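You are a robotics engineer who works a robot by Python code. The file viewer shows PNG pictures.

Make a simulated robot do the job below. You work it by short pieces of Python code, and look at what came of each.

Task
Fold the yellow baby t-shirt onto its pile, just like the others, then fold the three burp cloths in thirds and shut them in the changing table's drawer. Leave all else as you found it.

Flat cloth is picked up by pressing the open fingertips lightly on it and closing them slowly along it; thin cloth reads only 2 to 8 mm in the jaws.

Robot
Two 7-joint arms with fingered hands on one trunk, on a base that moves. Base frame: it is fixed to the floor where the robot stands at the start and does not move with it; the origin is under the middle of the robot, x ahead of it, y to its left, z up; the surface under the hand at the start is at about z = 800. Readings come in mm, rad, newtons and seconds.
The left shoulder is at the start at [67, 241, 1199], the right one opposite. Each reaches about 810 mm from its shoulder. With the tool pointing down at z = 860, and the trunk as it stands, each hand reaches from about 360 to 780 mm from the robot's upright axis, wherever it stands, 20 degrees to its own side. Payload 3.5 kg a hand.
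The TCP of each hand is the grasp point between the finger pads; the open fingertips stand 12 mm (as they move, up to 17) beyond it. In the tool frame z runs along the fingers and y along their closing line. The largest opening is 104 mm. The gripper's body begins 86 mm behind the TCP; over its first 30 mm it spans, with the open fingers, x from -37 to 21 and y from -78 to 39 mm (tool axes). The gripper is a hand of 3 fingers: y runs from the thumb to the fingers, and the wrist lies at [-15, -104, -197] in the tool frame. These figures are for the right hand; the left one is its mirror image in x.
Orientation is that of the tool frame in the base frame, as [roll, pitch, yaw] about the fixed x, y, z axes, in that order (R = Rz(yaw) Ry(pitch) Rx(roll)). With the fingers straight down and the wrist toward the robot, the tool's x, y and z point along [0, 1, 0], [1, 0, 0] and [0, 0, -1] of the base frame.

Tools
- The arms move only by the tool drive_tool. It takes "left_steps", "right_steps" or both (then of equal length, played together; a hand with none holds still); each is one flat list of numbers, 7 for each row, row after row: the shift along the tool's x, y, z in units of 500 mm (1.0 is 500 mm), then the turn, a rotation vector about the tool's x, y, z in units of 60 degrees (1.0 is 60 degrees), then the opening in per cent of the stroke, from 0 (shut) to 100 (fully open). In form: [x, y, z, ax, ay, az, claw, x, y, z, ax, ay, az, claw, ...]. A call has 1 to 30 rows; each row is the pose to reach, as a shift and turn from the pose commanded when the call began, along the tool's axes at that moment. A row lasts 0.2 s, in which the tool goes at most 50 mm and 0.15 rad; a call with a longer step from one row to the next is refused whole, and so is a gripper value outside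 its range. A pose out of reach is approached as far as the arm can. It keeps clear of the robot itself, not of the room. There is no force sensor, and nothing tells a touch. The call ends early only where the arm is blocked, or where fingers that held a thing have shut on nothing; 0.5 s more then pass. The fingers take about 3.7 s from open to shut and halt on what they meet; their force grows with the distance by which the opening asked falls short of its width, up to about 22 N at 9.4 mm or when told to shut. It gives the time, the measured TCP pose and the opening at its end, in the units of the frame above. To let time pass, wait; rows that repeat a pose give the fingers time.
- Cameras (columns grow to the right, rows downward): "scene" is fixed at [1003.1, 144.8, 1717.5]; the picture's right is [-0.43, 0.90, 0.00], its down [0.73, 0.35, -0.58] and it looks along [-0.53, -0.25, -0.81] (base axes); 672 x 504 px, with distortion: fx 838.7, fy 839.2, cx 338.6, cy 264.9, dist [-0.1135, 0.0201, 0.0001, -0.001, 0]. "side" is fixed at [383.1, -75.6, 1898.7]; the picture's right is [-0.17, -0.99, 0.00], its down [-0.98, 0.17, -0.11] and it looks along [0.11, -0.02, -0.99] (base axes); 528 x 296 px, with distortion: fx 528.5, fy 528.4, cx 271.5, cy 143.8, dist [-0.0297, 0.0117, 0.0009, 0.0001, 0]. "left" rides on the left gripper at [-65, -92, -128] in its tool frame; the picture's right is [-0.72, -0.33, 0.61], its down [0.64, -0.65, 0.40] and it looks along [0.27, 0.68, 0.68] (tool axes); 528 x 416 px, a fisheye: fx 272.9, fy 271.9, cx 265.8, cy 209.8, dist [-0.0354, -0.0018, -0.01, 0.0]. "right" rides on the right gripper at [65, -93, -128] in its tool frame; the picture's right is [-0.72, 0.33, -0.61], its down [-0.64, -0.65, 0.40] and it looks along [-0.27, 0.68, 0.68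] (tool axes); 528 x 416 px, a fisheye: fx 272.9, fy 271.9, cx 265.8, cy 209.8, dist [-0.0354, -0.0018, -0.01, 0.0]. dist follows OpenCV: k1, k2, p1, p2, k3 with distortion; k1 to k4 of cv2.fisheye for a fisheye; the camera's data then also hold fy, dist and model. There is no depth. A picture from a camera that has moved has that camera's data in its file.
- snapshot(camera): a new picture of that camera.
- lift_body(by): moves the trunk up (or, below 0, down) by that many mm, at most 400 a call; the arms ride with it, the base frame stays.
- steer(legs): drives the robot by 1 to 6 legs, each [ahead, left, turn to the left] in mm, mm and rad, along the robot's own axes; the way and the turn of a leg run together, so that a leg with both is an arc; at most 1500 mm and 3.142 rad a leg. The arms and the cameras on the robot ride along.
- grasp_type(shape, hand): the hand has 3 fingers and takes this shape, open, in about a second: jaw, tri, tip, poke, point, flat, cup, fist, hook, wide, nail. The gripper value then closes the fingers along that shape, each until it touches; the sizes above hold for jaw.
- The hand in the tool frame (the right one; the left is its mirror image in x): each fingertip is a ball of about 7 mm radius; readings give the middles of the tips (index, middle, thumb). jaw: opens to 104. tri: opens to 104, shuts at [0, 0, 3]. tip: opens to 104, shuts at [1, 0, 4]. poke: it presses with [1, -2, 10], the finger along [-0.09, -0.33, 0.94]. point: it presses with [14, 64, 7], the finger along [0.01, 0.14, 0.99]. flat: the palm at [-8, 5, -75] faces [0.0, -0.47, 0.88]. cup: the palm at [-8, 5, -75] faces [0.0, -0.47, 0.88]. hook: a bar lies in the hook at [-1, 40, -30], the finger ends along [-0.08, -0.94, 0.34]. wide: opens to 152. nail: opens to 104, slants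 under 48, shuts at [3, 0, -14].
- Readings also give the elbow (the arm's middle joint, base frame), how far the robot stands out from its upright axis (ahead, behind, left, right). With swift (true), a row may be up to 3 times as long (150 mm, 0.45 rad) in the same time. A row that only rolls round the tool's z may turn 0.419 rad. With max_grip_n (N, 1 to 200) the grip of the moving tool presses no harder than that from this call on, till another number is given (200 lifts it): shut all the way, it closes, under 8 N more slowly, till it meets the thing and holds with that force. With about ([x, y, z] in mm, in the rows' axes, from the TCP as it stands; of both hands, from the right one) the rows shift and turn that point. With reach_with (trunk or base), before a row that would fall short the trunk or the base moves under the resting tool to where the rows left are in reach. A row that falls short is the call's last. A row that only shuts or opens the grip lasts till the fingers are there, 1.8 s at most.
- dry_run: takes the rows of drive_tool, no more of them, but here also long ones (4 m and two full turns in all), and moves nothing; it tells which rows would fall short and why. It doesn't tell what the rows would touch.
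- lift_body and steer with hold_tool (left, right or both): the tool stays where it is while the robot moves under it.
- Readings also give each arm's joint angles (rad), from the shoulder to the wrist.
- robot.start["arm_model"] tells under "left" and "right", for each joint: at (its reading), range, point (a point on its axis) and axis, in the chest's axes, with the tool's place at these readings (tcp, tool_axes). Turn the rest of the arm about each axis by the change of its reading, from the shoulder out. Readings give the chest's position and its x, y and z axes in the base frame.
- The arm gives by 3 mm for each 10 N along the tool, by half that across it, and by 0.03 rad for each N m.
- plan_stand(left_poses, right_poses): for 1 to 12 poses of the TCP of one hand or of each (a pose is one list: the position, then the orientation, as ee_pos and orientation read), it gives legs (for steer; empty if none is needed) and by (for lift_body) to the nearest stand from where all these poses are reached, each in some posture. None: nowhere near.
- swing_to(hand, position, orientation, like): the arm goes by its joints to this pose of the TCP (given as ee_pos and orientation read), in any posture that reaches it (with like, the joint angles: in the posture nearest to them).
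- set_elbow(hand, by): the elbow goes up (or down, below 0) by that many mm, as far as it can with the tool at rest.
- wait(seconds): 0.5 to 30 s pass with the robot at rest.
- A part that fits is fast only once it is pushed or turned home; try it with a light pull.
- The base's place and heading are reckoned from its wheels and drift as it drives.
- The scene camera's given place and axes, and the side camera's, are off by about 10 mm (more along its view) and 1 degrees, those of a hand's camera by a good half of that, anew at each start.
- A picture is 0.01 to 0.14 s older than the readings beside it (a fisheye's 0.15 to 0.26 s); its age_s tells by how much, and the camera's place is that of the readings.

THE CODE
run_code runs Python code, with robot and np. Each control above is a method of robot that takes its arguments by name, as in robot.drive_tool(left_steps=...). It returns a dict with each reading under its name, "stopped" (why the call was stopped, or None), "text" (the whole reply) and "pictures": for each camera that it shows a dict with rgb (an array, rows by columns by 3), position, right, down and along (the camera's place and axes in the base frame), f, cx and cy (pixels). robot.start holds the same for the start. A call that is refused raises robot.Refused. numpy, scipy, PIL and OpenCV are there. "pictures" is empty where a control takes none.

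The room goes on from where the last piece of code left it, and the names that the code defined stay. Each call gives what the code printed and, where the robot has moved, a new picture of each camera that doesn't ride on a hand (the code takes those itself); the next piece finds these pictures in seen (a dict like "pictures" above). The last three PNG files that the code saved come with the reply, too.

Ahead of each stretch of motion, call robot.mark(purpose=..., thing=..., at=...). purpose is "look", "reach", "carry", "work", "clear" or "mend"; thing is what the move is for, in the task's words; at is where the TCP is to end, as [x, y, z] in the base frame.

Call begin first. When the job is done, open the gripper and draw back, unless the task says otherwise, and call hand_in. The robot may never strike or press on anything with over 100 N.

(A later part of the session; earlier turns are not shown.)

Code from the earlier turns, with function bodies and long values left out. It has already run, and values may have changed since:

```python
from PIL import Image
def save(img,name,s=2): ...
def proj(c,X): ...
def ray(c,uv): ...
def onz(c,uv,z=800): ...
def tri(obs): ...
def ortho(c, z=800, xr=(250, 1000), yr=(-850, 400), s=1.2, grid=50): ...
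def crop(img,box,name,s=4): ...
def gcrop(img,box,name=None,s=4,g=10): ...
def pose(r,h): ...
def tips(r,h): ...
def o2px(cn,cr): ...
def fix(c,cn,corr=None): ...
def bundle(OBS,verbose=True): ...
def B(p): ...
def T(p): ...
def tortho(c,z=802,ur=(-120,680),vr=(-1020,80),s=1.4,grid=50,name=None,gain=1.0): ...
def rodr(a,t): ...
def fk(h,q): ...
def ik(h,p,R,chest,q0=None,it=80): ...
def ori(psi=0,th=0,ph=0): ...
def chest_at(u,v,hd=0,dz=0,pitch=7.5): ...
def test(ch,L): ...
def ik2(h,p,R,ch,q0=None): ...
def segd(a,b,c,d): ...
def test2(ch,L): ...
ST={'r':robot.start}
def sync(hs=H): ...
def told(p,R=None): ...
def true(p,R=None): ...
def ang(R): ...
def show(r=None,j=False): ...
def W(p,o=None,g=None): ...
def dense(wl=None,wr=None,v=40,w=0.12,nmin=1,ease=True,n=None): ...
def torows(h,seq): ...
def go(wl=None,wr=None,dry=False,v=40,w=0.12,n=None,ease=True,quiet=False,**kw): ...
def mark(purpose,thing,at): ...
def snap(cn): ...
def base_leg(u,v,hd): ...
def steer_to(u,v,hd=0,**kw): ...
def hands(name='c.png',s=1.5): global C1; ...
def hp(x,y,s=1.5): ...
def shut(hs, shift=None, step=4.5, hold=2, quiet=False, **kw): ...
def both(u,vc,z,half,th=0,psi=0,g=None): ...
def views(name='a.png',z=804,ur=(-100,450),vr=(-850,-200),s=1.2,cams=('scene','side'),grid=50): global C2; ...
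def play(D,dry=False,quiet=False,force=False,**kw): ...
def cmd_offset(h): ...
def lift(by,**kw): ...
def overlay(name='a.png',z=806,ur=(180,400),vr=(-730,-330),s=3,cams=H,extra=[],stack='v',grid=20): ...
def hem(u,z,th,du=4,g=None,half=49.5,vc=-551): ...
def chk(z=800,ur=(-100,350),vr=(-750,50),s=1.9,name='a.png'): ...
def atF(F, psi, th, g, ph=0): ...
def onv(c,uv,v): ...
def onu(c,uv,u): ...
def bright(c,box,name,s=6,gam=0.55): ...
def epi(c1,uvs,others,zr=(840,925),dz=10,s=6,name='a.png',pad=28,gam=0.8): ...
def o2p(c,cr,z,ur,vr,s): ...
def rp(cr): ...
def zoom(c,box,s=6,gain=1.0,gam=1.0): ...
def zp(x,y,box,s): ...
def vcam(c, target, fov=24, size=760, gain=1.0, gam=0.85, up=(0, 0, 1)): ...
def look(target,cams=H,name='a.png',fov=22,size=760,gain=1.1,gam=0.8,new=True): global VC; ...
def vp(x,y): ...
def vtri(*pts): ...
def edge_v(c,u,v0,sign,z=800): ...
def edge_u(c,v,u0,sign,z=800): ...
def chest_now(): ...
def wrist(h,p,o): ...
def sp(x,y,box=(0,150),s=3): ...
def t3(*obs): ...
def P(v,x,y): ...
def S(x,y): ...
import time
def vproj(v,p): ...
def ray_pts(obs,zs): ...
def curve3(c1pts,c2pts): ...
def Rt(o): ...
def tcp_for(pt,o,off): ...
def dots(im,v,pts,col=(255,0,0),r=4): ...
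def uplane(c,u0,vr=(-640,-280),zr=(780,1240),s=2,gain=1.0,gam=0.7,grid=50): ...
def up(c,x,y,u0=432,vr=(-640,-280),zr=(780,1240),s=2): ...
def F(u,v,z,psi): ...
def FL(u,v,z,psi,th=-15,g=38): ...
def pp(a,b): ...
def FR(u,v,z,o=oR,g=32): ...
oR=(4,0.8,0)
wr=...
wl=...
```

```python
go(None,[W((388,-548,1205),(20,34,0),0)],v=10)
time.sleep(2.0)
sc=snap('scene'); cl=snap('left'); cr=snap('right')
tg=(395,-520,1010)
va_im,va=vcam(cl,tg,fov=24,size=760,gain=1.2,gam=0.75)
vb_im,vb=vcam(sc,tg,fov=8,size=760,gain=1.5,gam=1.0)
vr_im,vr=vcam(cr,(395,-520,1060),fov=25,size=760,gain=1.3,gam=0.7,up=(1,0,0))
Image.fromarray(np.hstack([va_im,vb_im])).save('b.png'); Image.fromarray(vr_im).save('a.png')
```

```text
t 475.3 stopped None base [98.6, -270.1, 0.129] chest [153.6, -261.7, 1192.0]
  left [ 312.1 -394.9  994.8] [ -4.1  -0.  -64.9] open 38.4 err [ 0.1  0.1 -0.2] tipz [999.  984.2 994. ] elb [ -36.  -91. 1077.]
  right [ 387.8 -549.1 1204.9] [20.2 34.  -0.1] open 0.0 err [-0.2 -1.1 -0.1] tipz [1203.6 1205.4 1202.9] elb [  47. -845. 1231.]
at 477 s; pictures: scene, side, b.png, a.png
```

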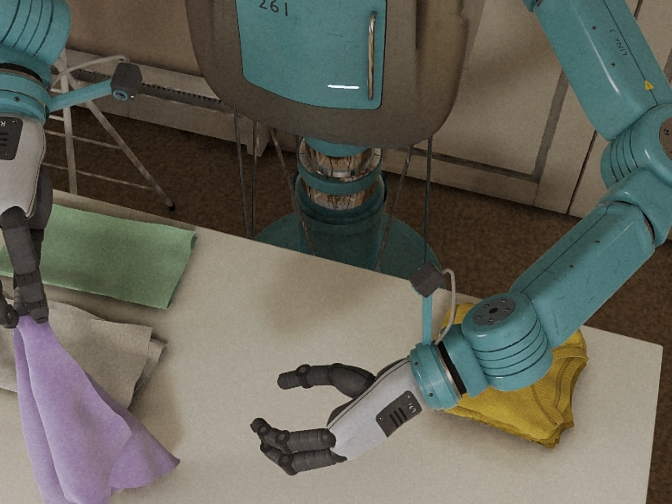

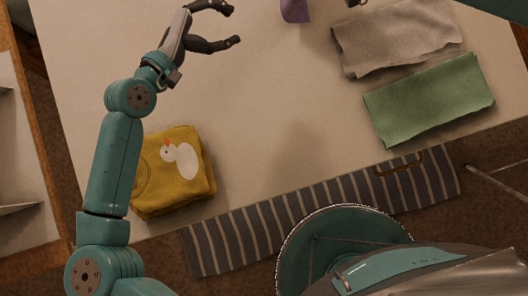

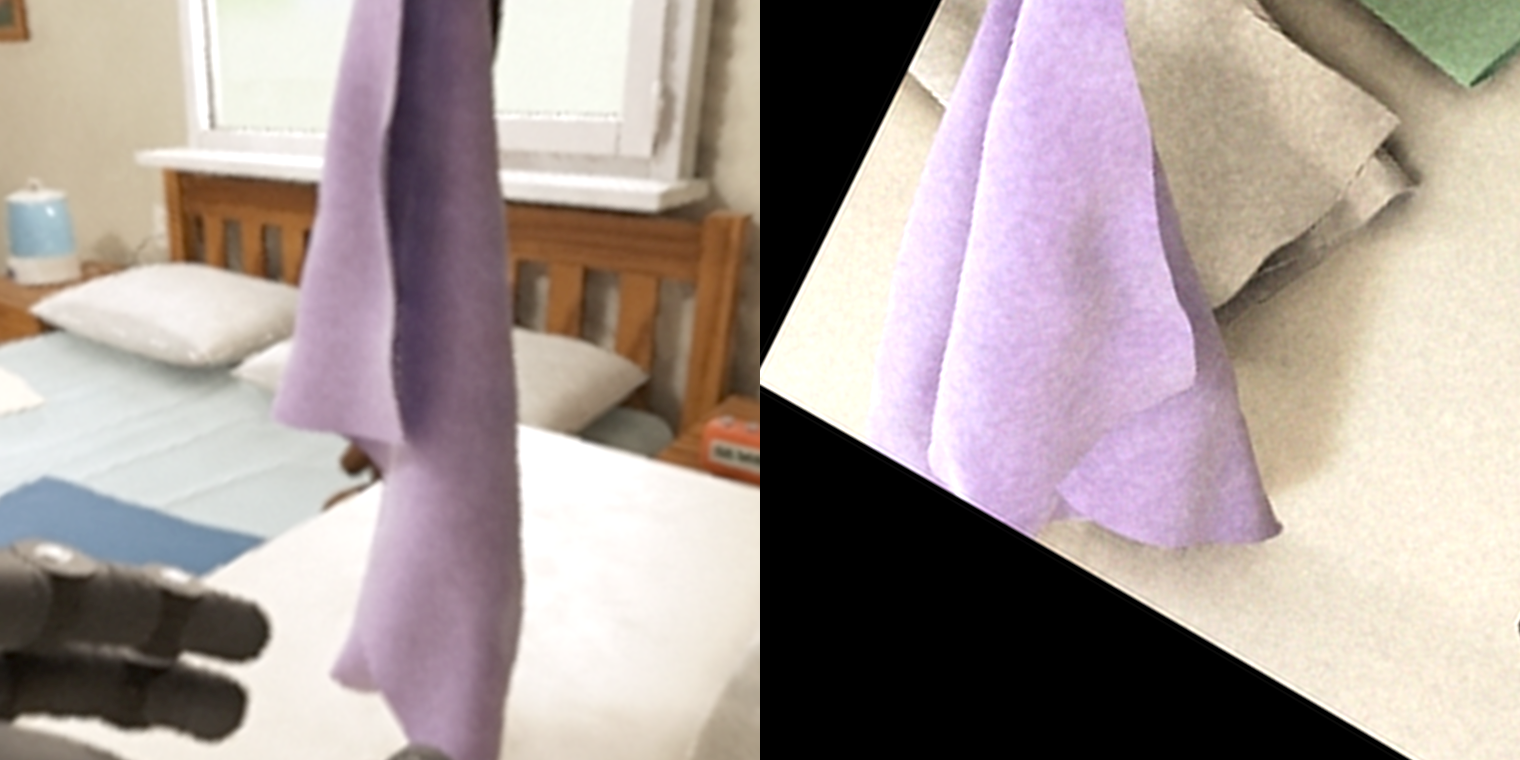

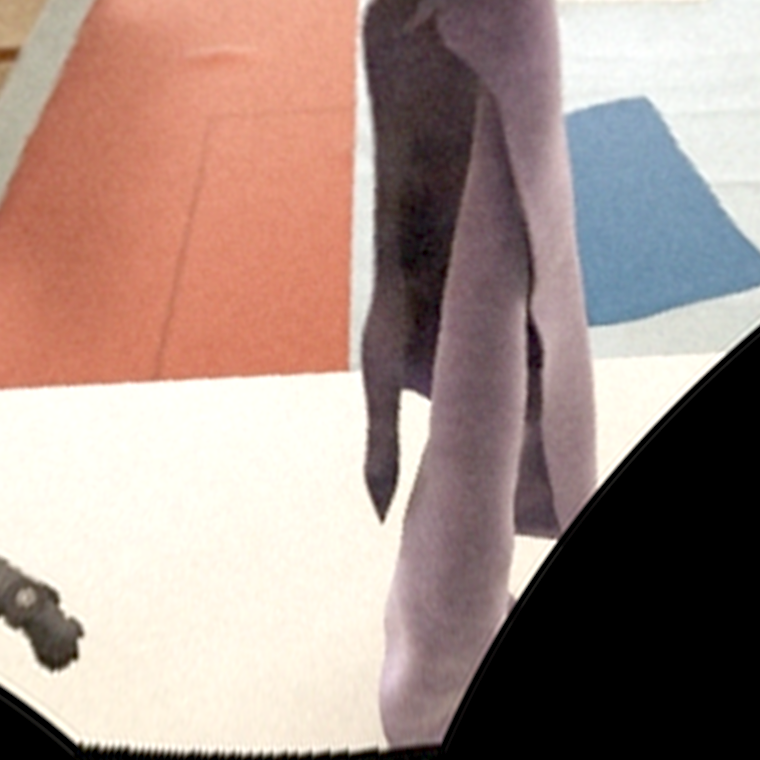

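```python
print('Y',t3(P(va,404,444),P(vb,1195-760,385),P(vr,382,523)))
print('Y l+r',t3(P(va,404,444),P(vr,382,523)))
print('fold end',t3(P(va,275,422),P(vr,405,392)))
eL=[P(va,x,y) for x,y in [(404,444),(397,400),(394,340),(392,250),(386,160),(400,40)]]
eR=[P(vr,x,y) for x,y in [(382,523),(367,475),(368,420),(364,345),(376,260),(372,120),(365,40)]]
for o in curve3(eL,eR): print('short edge',o)
eL=[P(va,x,y) for x,y in [(404,444),(350,437),(310,430),(275,422)]]
eR=[P(vr,x,y) for x,y in [(382,523),(396,475),(398,420),(403,392)]]
for o in curve3(eL,eR): print('long edge',o)
time.sleep(0.5)
cl2=snap('left'); cr2=snap('right')
Image.fromarray(np.hstack([vcam(cl2,tg,fov=24,size=760,gain=1.2,gam=0.75)[0],vcam(cr2,(395,-520,1060),fov=25,size=760,gain=1.3,gam=0.7,up=(1,0,0))[0]])).save('b.png')
```

```text
Y (array([ 379.2, -514.9,  992.9]), [[1.3, -0.1], [-0.5, 1.4], [-1.0, -0.2]])
Y l+r (array([ 381. , -515.7,  991.2]), [[0.0, 0.0], [0.0, 0.0]])
fold end (array([ 453.9, -525.4,  978.2]), [[-0.1, -0.2], [-0.1, 0.2]])
short edge (array([ 381. , -515.7,  991.2]), 0)
short edge (array([ 382.5, -514.1, 1005. ]), 9)
short edge (array([ 383. , -512.9, 1018.9]), 18)
short edge (array([ 384.1, -513.5, 1031.6]), 27)
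short edge (array([ 385.5, -514.7, 1044.1]), 37)
short edge (array([ 386.8, -515.7, 1056.7]), 48)
short edge (array([ 388.1, -516.2, 1069. ]), 59)
short edge (array([ 389.8, -516.8, 1081.5]), 72)
short edge (array([ 390.3, -519. , 1094.1]), 85)
short edge (array([ 390.3, -521.4, 1106.9]), 99)
short edge (array([ 389.9, -523.3, 1119.3]), 113)
long edge (array([ 381. , -515.7,  991.2]), 0)
long edge (array([ 387.7, -517. ,  989.6]), 20)
long edge (array([ 394.7, -518.5,  987.8]), 41)
long edge (array([ 402. , -520.1,  986.1]), 62)
long edge (array([ 408.9, -521. ,  984.6]), 81)
long edge (array([ 415.5, -521.2,  983.7]), 99)
long edge (array([ 422.2, -521.4,  982.8]), 117)
long edge (array([ 429.1, -521.7,  981.8]), 135)
long edge (array([ 436.2, -522. ,  981.1]), 154)
long edge (array([ 444.1, -522.9,  980. ]), 174)
long edge (array([ 452.1, -524. ,  978.8]), 194)
at 479 s; pictures: b.png
```

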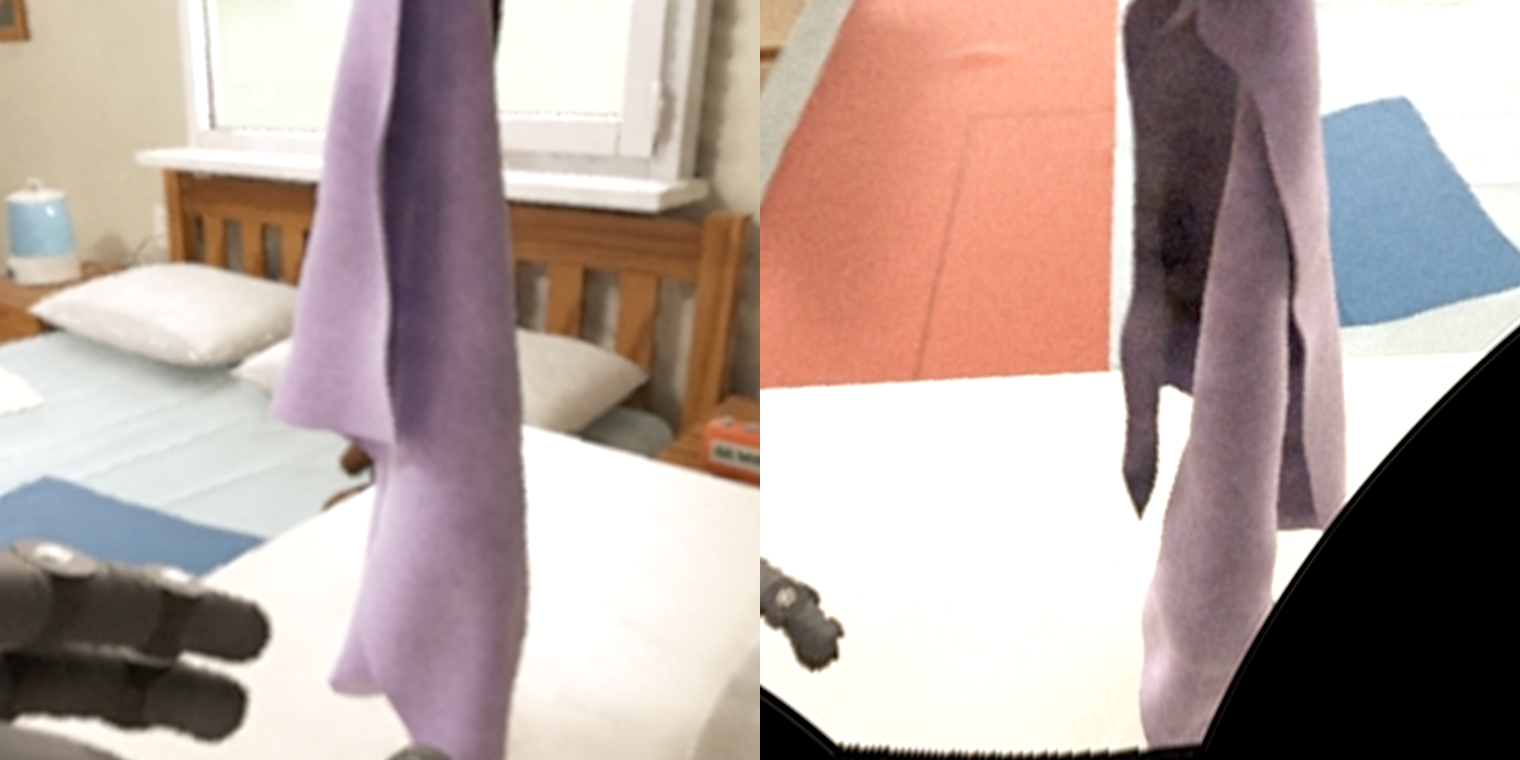

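```python
oL=(55,0,-68); th=np.array([0.3,-26.8,2.4])
pre=[W(tcp_for((325,-470,1002),(35,0,-66),th),(35,0,-66),38),W(tcp_for((358,-518,1005),oL,th),oL,38)]
ins=[W(tcp_for(q,oL,th),oL,38) for q in [(374,-524,1005),(388,-525.5,1005),(399,-526,1005)]]
if go(pre+ins,None,dry=True):
    mark('reach','purple burp cloth: second corner',ins[-1][0])
    go(pre,None,v=[28,18])
    sc=snap('scene'); cl=snap('left'); cr=snap('right')
    va_im,va=vcam(cl,(385,-520,1003),fov=20,size=760,gain=1.2,gam=0.75)
    vr_im,vr=vcam(cr,(385,-520,1003),fov=14,size=760,gain=1.3,gam=0.7,up=(1,0,0))
    tp=T(true(tips(ST['r'],'left'))); print(np.round(tp,1))
    for im,v in [(va_im,va),(vr_im,vr)]:
        dots(im,v,tp); dots(im,v,[(382,-515,992)],(0,0,255)); dots(im,v,[(374,-524,1005),(388,-525.5,1005),(399,-526,1005)],(0,255,0))
    Image.fromarray(np.hstack([va_im,vr_im])).save('b.png')
```

```text
11 rows: every row is in reach
t 481.4 stopped None base [98.6, -270.1, 0.129] chest [153.6, -261.5, 1191.9]
  left [ 372.1 -494.6 1006.5] [ 54.9   0.1 -68.2] open 38.4 err [0.5 0.2 0.3] tipz [1011.   995.9 1005.8] elb [ -10. -259.  994.]
  right [ 387.9 -548.7 1204.9] [20.2 34.  -0.1] open 0.0 err [-0.1 -0.7 -0.1] tipz [1203.6 1205.4 1202.9] elb [  47. -845. 1231.]
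[[ 391.5 -476.6 1011. ]
 [ 387.  -473.2  995.9]
 [ 358.8 -517.9 1005.8]]
at 481 s; pictures: scene, side, b.png
```

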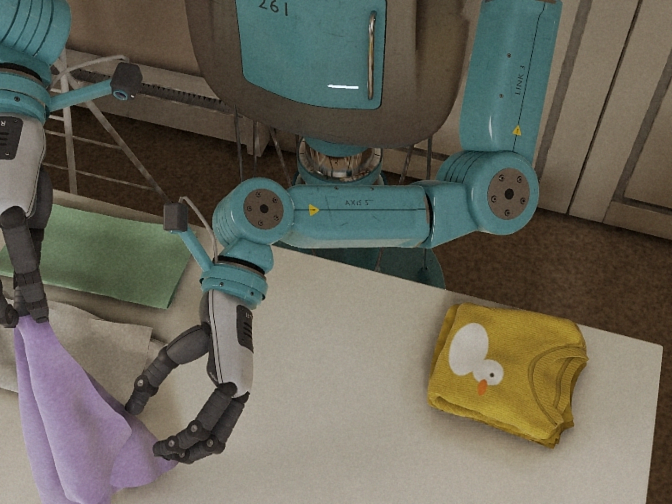

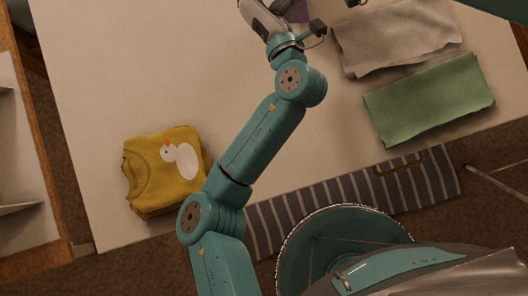

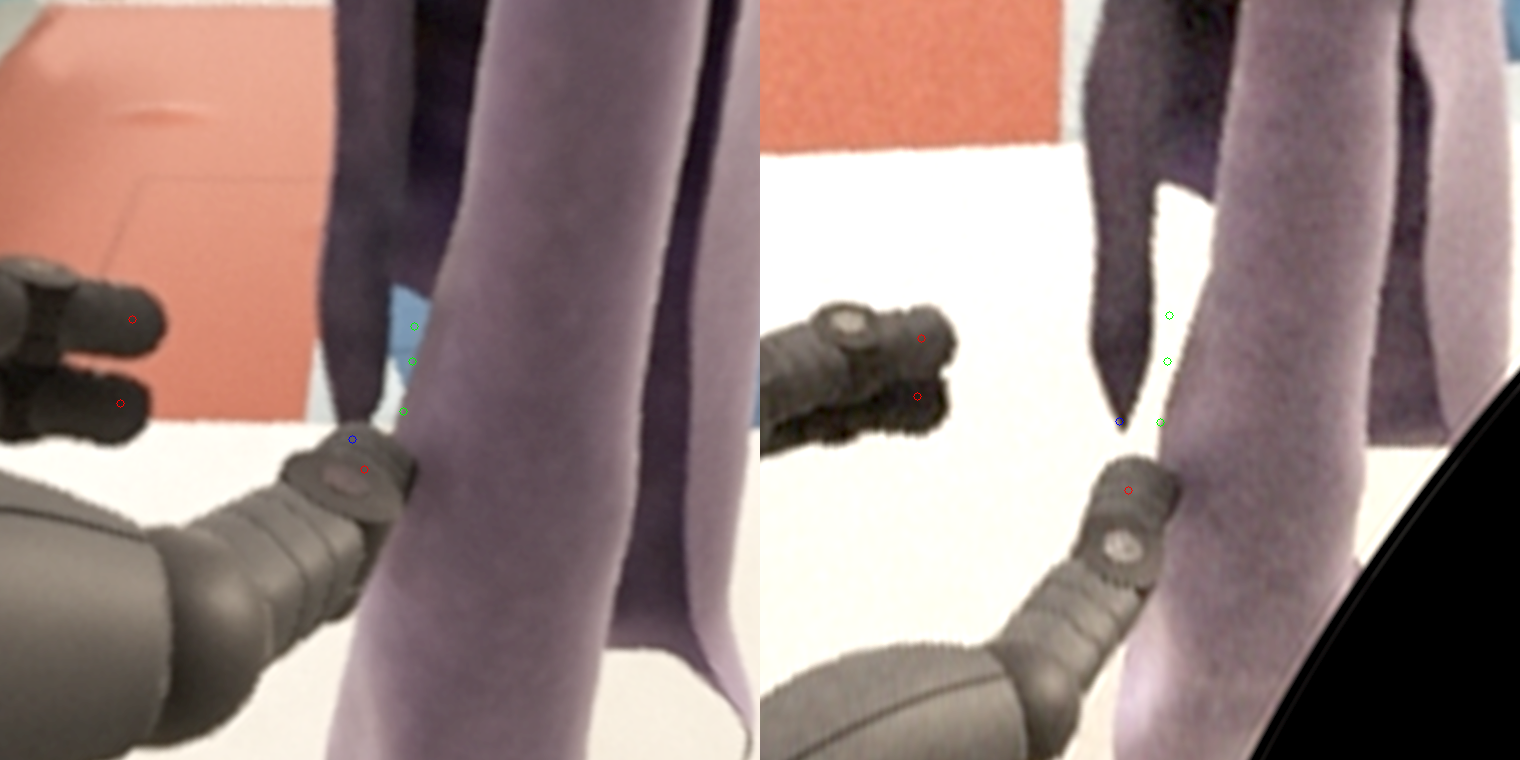

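```python
go(ins,None,v=12,quiet=True)
yy=Rt(oL)[:,1]
shut(['left'],shift={'left':tuple(-15*yy)},step=5,hold=1)
cl=snap('left'); cr=snap('right')
va_im,va=vcam(cl,(398,-520,1003),fov=20,size=760,gain=1.2,gam=0.75)
vr_im,vr=vcam(cr,(398,-520,1003),fov=14,size=760,gain=1.3,gam=0.7,up=(1,0,0))
Image.fromarray(np.hstack([va_im,vr_im])).save('b.png')
```

```text
t 484.8 stopped None base [98.6, -270.1, 0.129] chest [153.6, -261.6, 1191.9]
  left [ 404.2 -515.5 1006.5] [ 54.7   0.1 -68.2] open 0.0 err [ 0.2 -0.4  0.3] tipz [1010.3  994.6 1005.3] elb [   4. -290. 1009.]
  right [ 387.8 -548.9 1204.9] [20.2 34.  -0.1] open 0.0 err [-0.2 -0.9 -0.1] tipz [1203.6 1205.4 1202.9] elb [  47. -845. 1231.]
at 485 s; pictures: scene, side, b.png
```

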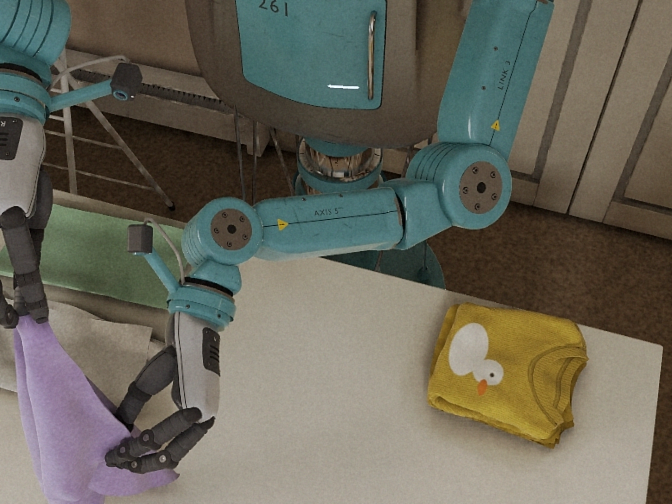

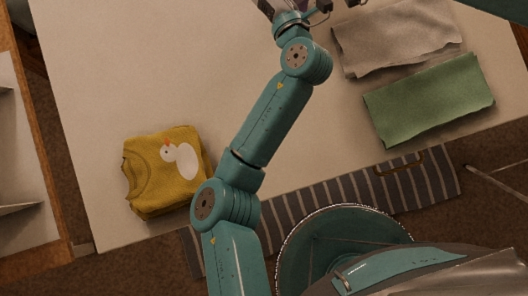

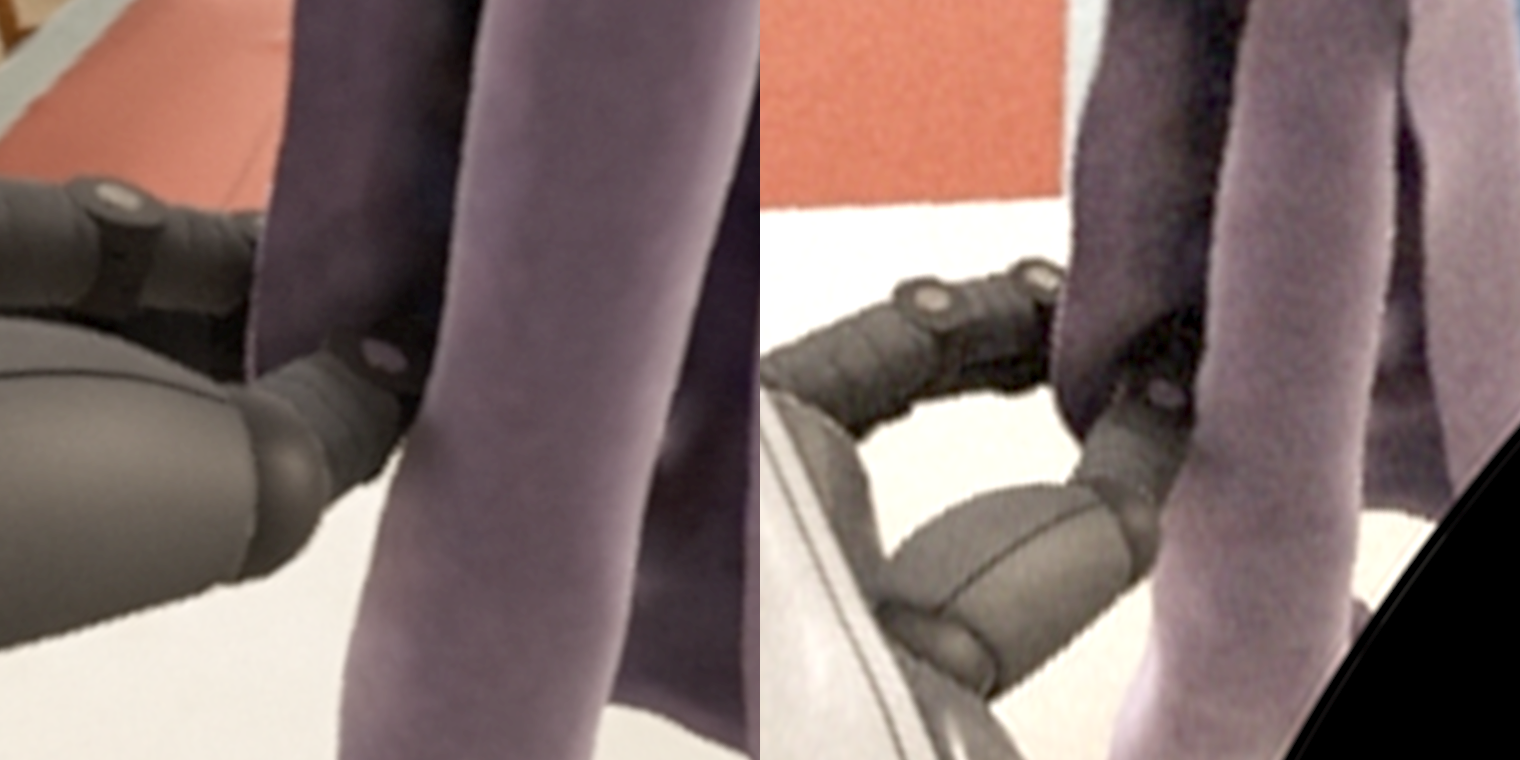

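```python
pR0=np.array([388,-548,1205.]); pR1=np.array([402,-547,1186.])
wl=[];wr=[]
for k,a in enumerate([24,40,57,74,90]):
    s=(a-9)/81
    pr=pR0+(pR1-pR0)*s+np.array([0,0,22*np.sin(np.pi*s)]); rr=197 if a<90 else 201
    du=16*(1-s)
    rel=np.array([du,np.sin(np.radians(a)),-np.cos(np.radians(a))]); rel[1:]*=np.sqrt(rr**2-du**2)
    if a==90: rel[2]=4
    wl.append(W(pr+rel,(55-66*min(1,s*1.25),26*s,-68*(1-s)),0)); wr.append(W(pr,(20-12*s,34-8*s,22*s),0))
ok=go(wl,wr,dry=True,v=25)
if ok:
    mark('work','purple burp cloth: spread it between the hands',wl[-1][0])
    go(wl,wr,v=24)
    time.sleep(2.0)
    cl=snap('left'); cr=snap('right')
    Image.fromarray(np.hstack([uplane(cl,408,zr=(760,1220)),uplane(cr,408,zr=(760,1220))])).save('a.png'); hands()
```

```text
15 rows: every row is in reach
t 490.3 stopped None base [98.6, -270.1, 0.129] chest [153.4, -261.6, 1192.5]
  left [ 402.6 -346.  1190.5] [-10.8  26.   -0.1] open 0.0 err [0.6 0.  0.5] tipz [1188.3 1188.4 1187.2] elb [  28. -144. 1201.]
  right [ 401.9 -547.5 1185.6] [ 8.2 26.1 21.8] open 0.0 err [-0.1 -0.5 -0.4] tipz [1185.7 1182.2 1187.5] elb [  50. -841. 1214.]
at 493 s; pictures: scene, side, a.png, c.png
```

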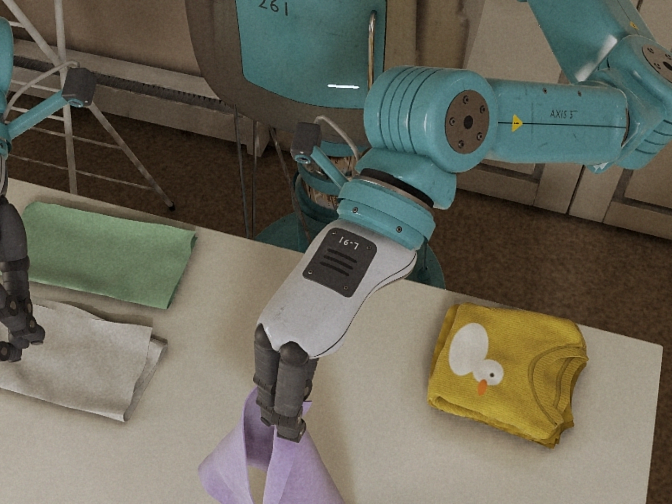

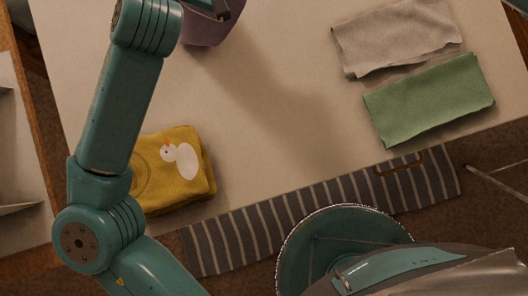

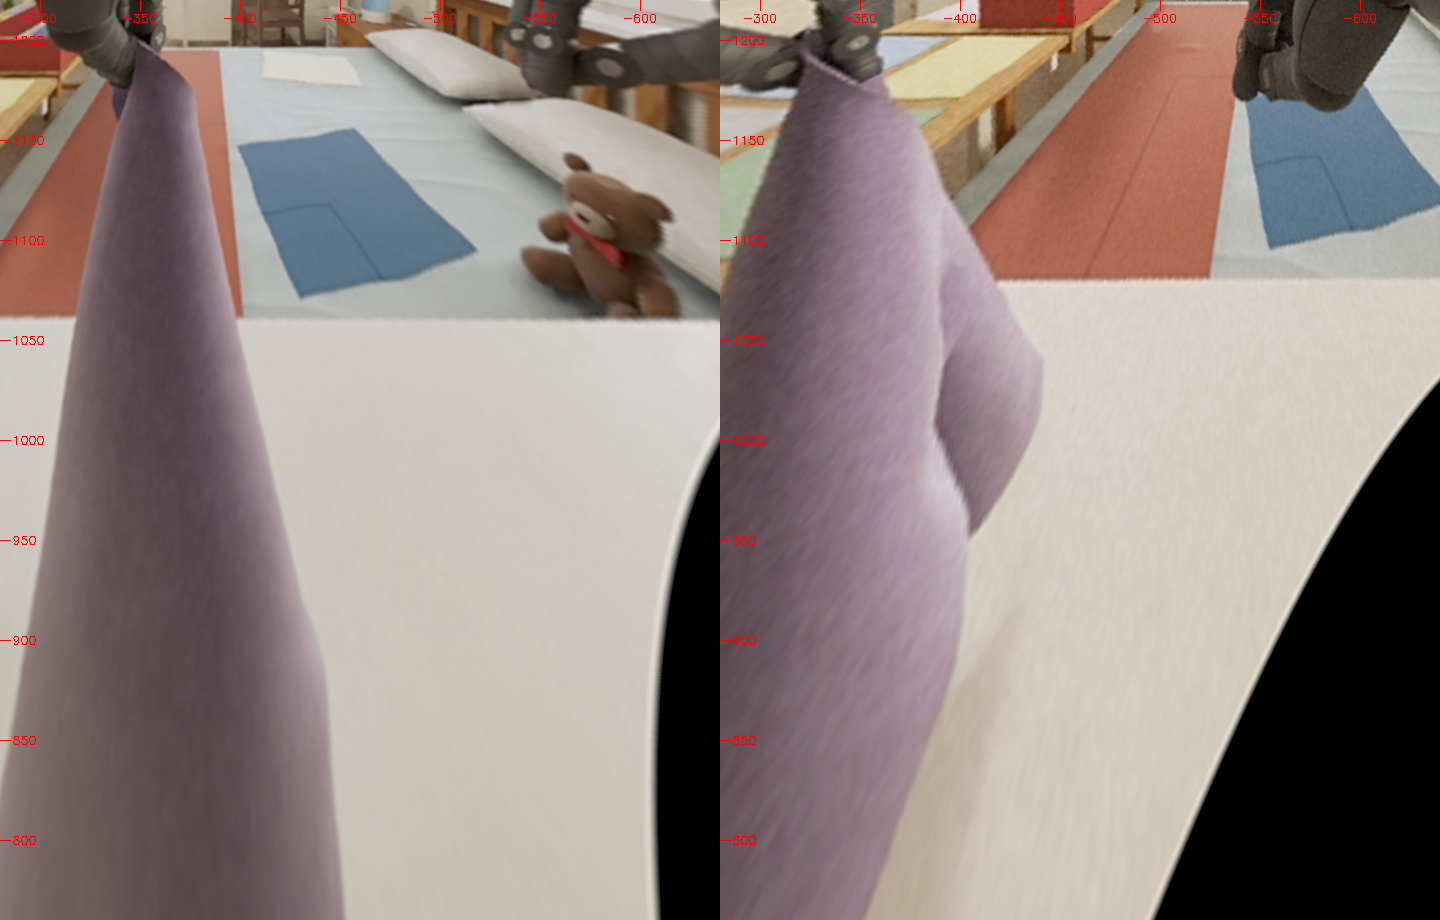

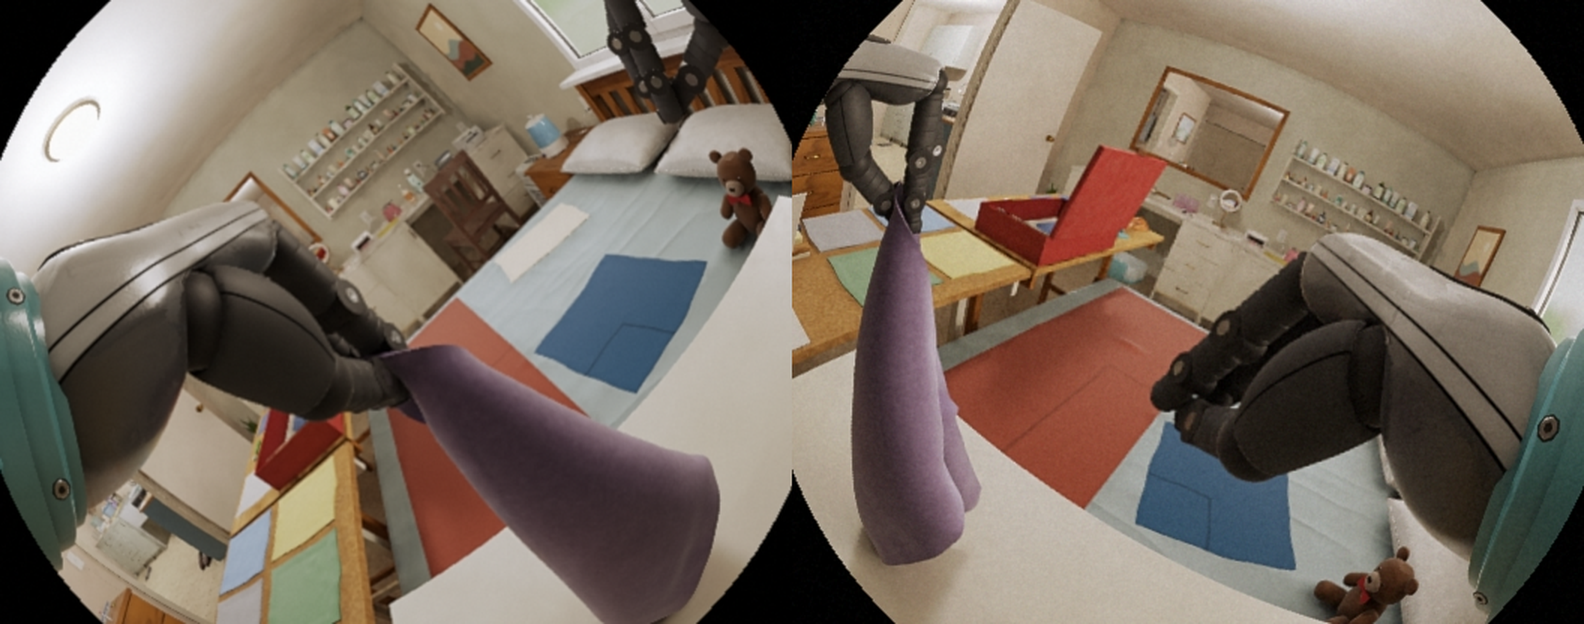

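```python
wl=[W((385,-375,1235),(-45,22,15),0),W((362,-410,1248),(-85,15,35),0),W((360,-412,1215),(-85,15,35),0)]
wr=[W((385,-590,1120),(8,16,40),20),W((345,-610,1030),(4,3,62),38),W((335,-600,1005),(2,0,65),38)]
if go(wl,wr,dry=True):
    mark('mend','purple burp cloth: take the slipped corner again',wr[-1][0])
    go(wl,wr,v=[24,22,8])
    time.sleep(2.0)
    sc=snap('scene'); cl=snap('left'); cr=snap('right')
    tg=(365,-440,1010)
    va_im,va=vcam(cr,tg,fov=24,size=760,gain=1.2,gam=0.75)
    vb_im,vb=vcam(sc,tg,fov=8,size=760,gain=1.4,gam=1.0)
    vr_im,vr=vcam(cl,(365,-430,1060),fov=25,size=760,gain=1.3,gam=0.7,up=(1,0,0))
    Image.fromarray(np.hstack([va_im,vb_im])).save('b.png'); Image.fromarray(vr_im).save('a.png')
```

```text
13 rows: every row is in reach
t 499.2 stopped None base [98.6, -270.1, 0.129] chest [153.8, -261.6, 1191.1]
  left [ 360.1 -412.  1215.1] [-84.8  15.   34.9] open 0.0 err [ 0.1 -0.   0.1] tipz [1208.4 1219.5 1215.7] elb [  37. -163. 1206.]
  right [ 334.8 -600.  1004.6] [ 2.3 -0.2 65. ] open 36.8 err [-0.2 -0.  -0.4] tipz [1007.9  992.7 1003.5] elb [ -11. -916. 1063.]
at 501 s; pictures: scene, side, b.png, a.png
```

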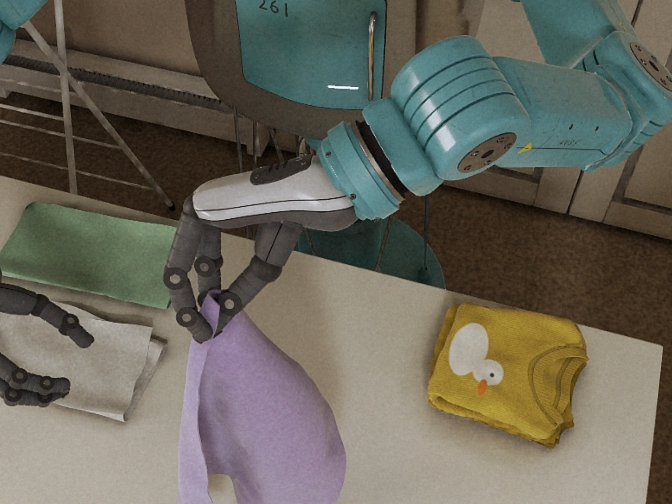

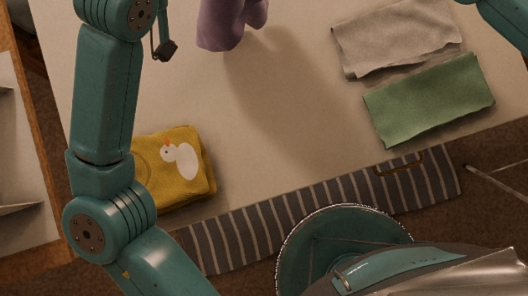

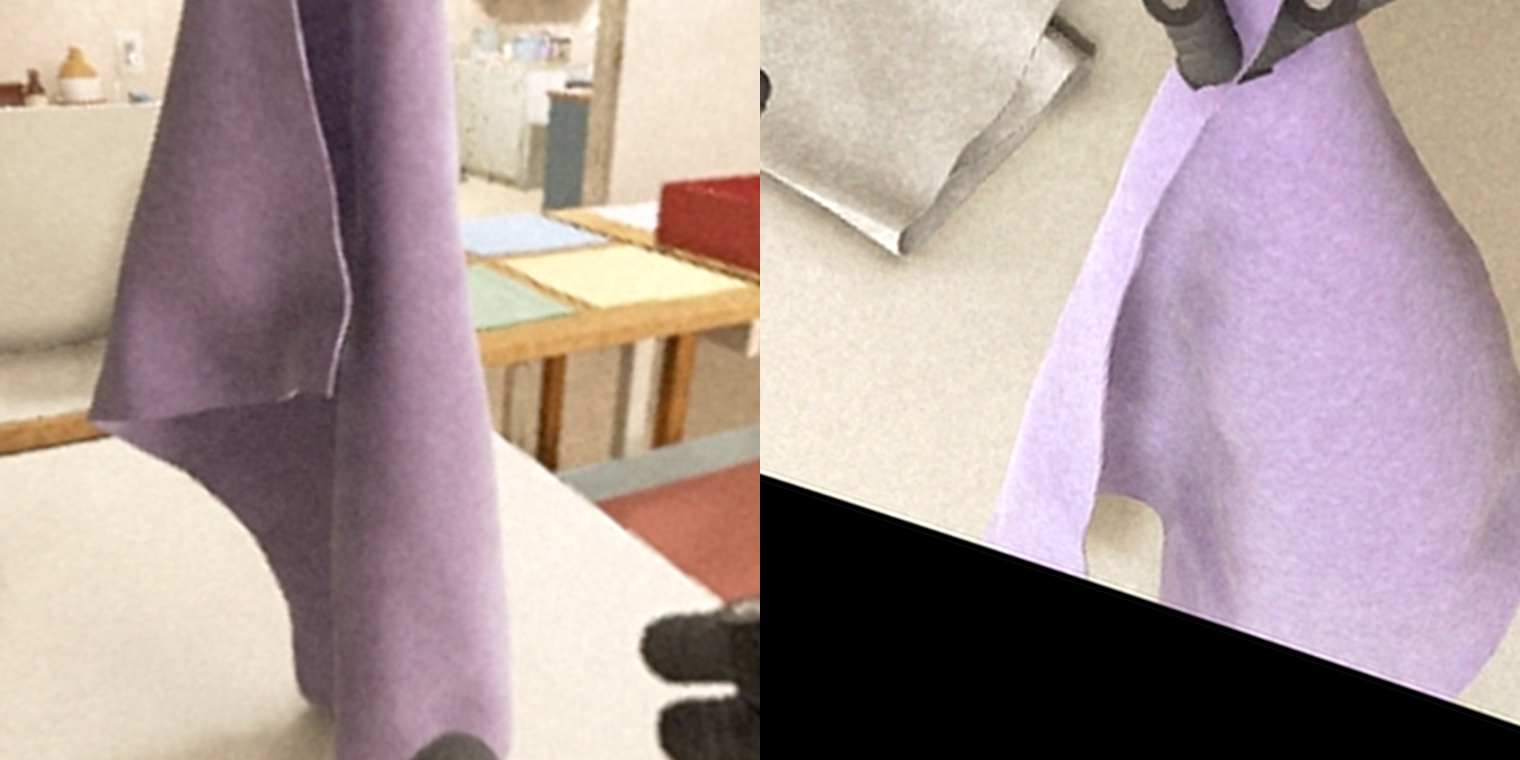

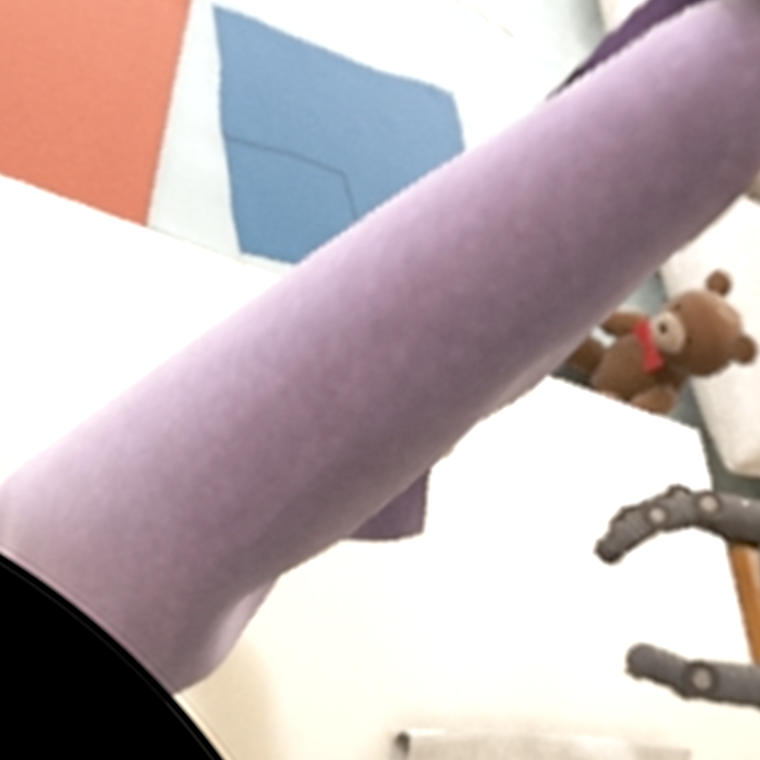

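```python
print('fold end',t3(P(va,90,420),P(vr,423,535)))
eR=[P(va,x,y) for x,y in [(333,397),(338,350),(350,300),(338,240),(330,170),(310,80),(297,2)]]
eS=[P(vb,x-760,y) for x,y in [(1086,572),(1084,540),(1100,480),(1108,380),(1122,290),(1150,210),(1200,130),(1225,95)]]
for o in curve3(eR,eS): print('short edge',o)
rR=[P(va,x,y) for x,y in [(510,700),(495,450),(465,270),(455,120),(440,2)]]
print(np.round(T(np.array(cr['position']))),np.round(T(np.array(cl['position']))))
Image.fromarray(np.hstack([vcam(cr,(370,-440,1030),fov=40,size=760,gain=1.2,gam=0.75)[0],vcam(snap('side'),(350,-420,950),fov=8,size=760,gain=1.6,gam=0.9,up=(1,0,0))[0]])).save('b.png')
```

```text
fold end (array([ 294. , -458.9, 1033.5]), [[7.4, -32.0], [20.8, -21.6]])
short edge (array([ 338.6, -463. , 1017.1]), 125)
short edge (array([ 341. , -460.3, 1028.2]), 128)
short edge (array([ 345.2, -456.9, 1038.4]), 128)
short edge (array([ 347.6, -454.2, 1049.3]), 131)
short edge (array([ 345.5, -453.1, 1061.4]), 141)
short edge (array([ 345.1, -450.8, 1072.8]), 148)
short edge (array([ 345. , -447.8, 1084.3]), 155)
short edge (array([ 343.6, -445. , 1096. ]), 164)
short edge (array([ 341.9, -442.1, 1107.8]), 174)
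short edge (array([ 341. , -439. , 1119.8]), 183)
short edge (array([ 340.3, -435.7, 1131.6]), 192)
[ 251. -694. 1123.] [ 226. -312. 1252.]
at 502 s; pictures: b.png
```

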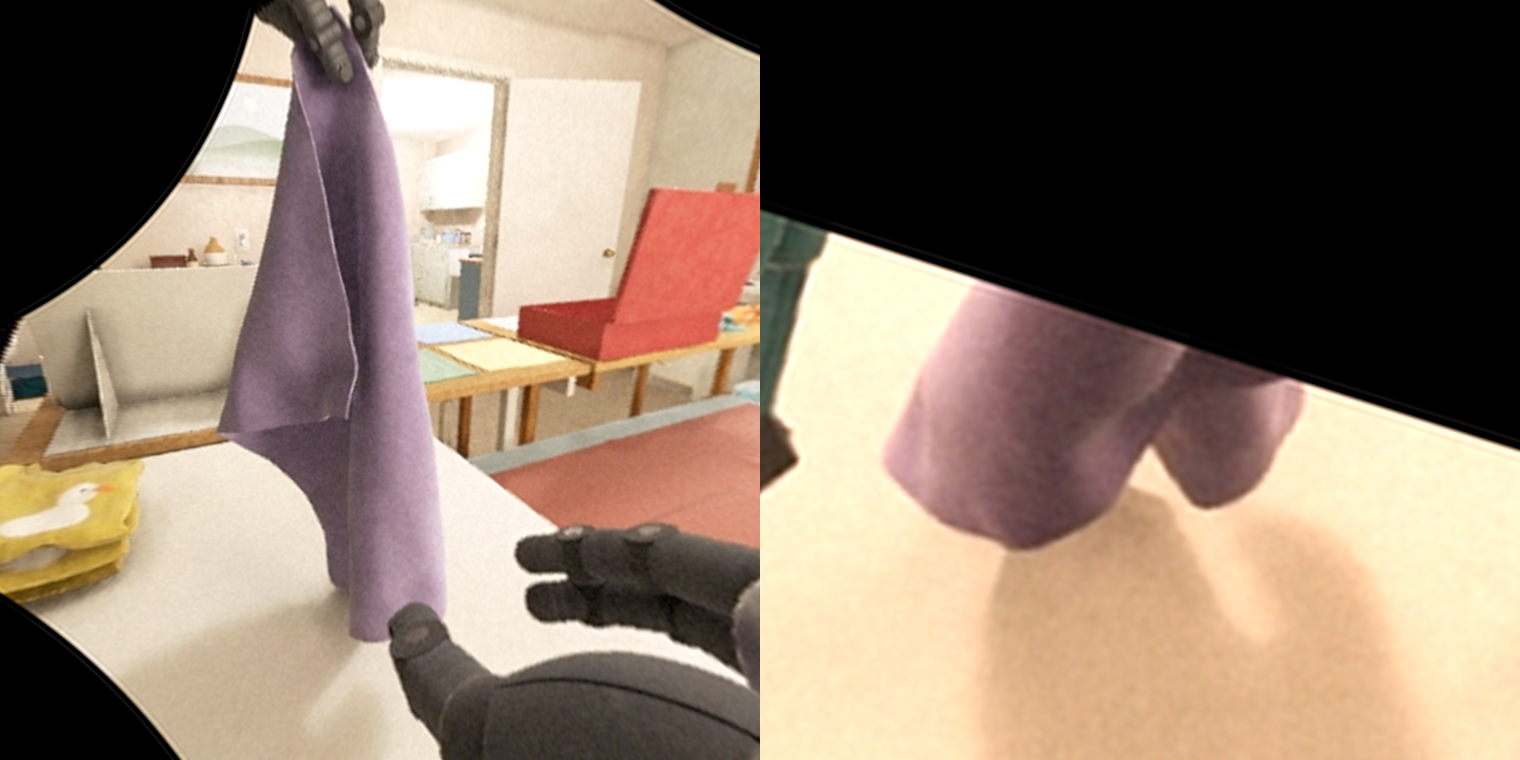

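```python
print('corner',t3(P(va,333,397),P(vr,423,535)))
sd=snap('side'); vs_im,vs=vcam(sd,(350,-420,950),fov=8,size=760,gain=1.6,gam=0.9,up=(1,0,0))
print('fold end',t3(P(va,90,420),P(vs,1205-760,505)))
print('fold end',t3(P(va,90,420),P(vs,1020-760,547)))
eR=[P(va,x,y) for x,y in [(333,397),(338,350),(350,300),(338,240)]]
eL=[P(vr,x,y) for x,y in [(423,535),(426,500),(430,465)]]
for o in curve3(eL,eR)[::2]: print('short edge',o)
eR=[P(va,x,y) for x,y in [(333,397),(295,396),(200,410),(90,420)]]
eL=[P(vr,x,y) for x,y in [(423,535),(385,540),(350,538)]]
for o in curve3(eL,eR)[::2]: print('long edge',o)
i1,v1=vcam(cr,(350,-450,1010),fov=10,size=760,gain=1.3,gam=0.8); i2,v2=vcam(cl,(350,-450,1010),fov=10,size=760,gain=1.3,gam=0.7)
Image.fromarray(np.hstack([i1,i2])).save('b.png')
```

```text
corner (array([ 334. , -472.5, 1021.2]), [[-0.3, 0.9], [-0.7, 0.4]])
fold end (array([ 273.3, -439.7, 1015. ]), [[1.7, -6.0], [1.3, 3.5]])
fold end (array([ 272.2, -376.3,  985.7]), [[0.2, -0.7], [0.2, 0.5]])
short edge (array([ 334. , -472.5, 1021.2]), 0)
short edge (array([ 336.5, -469.9, 1025.4]), 20)
short edge (array([ 338.9, -466.2, 1031.7]), 51)
short edge (array([ 341.6, -463.2, 1037.1]), 78)
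short edge (array([ 344.3, -460.5, 1042.3]), 104)
short edge (array([ 346.7, -457.8, 1047.3]), 128)
long edge (array([ 332.8, -471.8, 1021.7]), 6)
long edge (array([ 331.7, -466.6, 1019.9]), 14)
long edge (array([ 330.5, -461.4, 1018.1]), 22)
long edge (array([ 329.6, -456.2, 1016.4]), 29)
long edge (array([ 329.6, -451.4, 1014.5]), 33)
long edge (array([ 329.5, -446.7, 1012.5]), 37)
at 502 s; pictures: b.png
```

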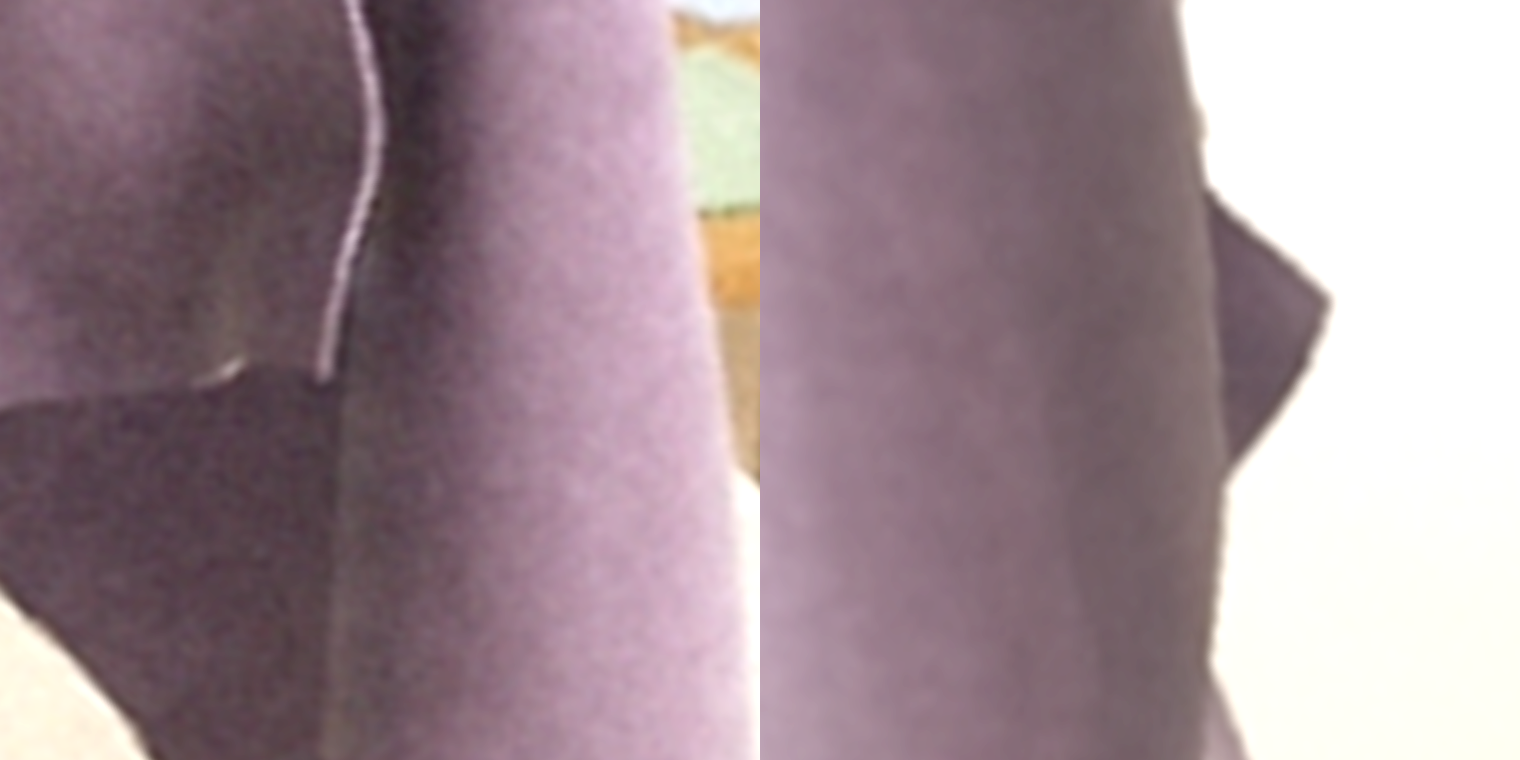

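```python
oR=(0,-15,65); fo=np.array([-2.5,19,4.0])
print(np.round(Rt(oR),2))
pre=[W(tcp_for((348,-492,1036),oR,fo),oR,23)]
ins=[W(tcp_for((347,-470,1028),oR,fo),oR,23),W(tcp_for((346,-453,1022),oR,fo),oR,23)]
if go(None,pre+ins,dry=True):
    go(None,pre,v=24)
    cl=snap('left'); cr=snap('right'); sc=snap('scene')
    i1,v1=vcam(cr,(342,-460,1025),fov=16,size=760,gain=1.3,gam=0.75); i2,v2=vcam(cl,(342,-460,1025),fov=10,size=760,gain=1.3,gam=0.7)
    i3,v3=vcam(sc,(342,-460,1025),fov=4.5,size=760,gain=1.3,gam=1)
    tp=T(true(tips(ST['r'],'right'))); print(np.round(tp,1))
    for im,v in [(i1,v1),(i2,v2),(i3,v3)]:
        dots(im,v,tp); dots(im,v,[(334,-472.5,1021.2)],(0,0,255)); dots(im,v,[(347,-470,1028),(346,-453,1022)],(0,255,0))
    Image.fromarray(np.hstack([i1,i2])).save('b.png'); Image.fromarray(i3).save('a.png')
```

```text
[[ 0.23  0.97 -0.11]
 [ 0.42 -0.    0.91]
 [ 0.88 -0.26 -0.41]]
5 rows: every row is in reach
t 503.8 stopped None base [98.6, -270.1, 0.129] chest [153.6, -261.6, 1191.9]
  left [ 360.2 -411.9 1215. ] [-84.8  14.9  34.9] open 0.0 err [0.2 0.1 0. ] tipz [1208.3 1219.4 1215.6] elb [  37. -163. 1207.]
  right [ 330.3 -494.7 1045. ] [  0.1 -15.   65.2] open 23.2 err [-0.3 -0.1  0.3] tipz [1043.4 1029.6 1047.9] elb [  35. -860. 1110.]
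[[ 349.4 -488.5 1043.4]
 [ 346.3 -496.2 1029.6]
 [ 312.6 -492.  1047.9]]
at 504 s; pictures: scene, side, b.png, a.png
```

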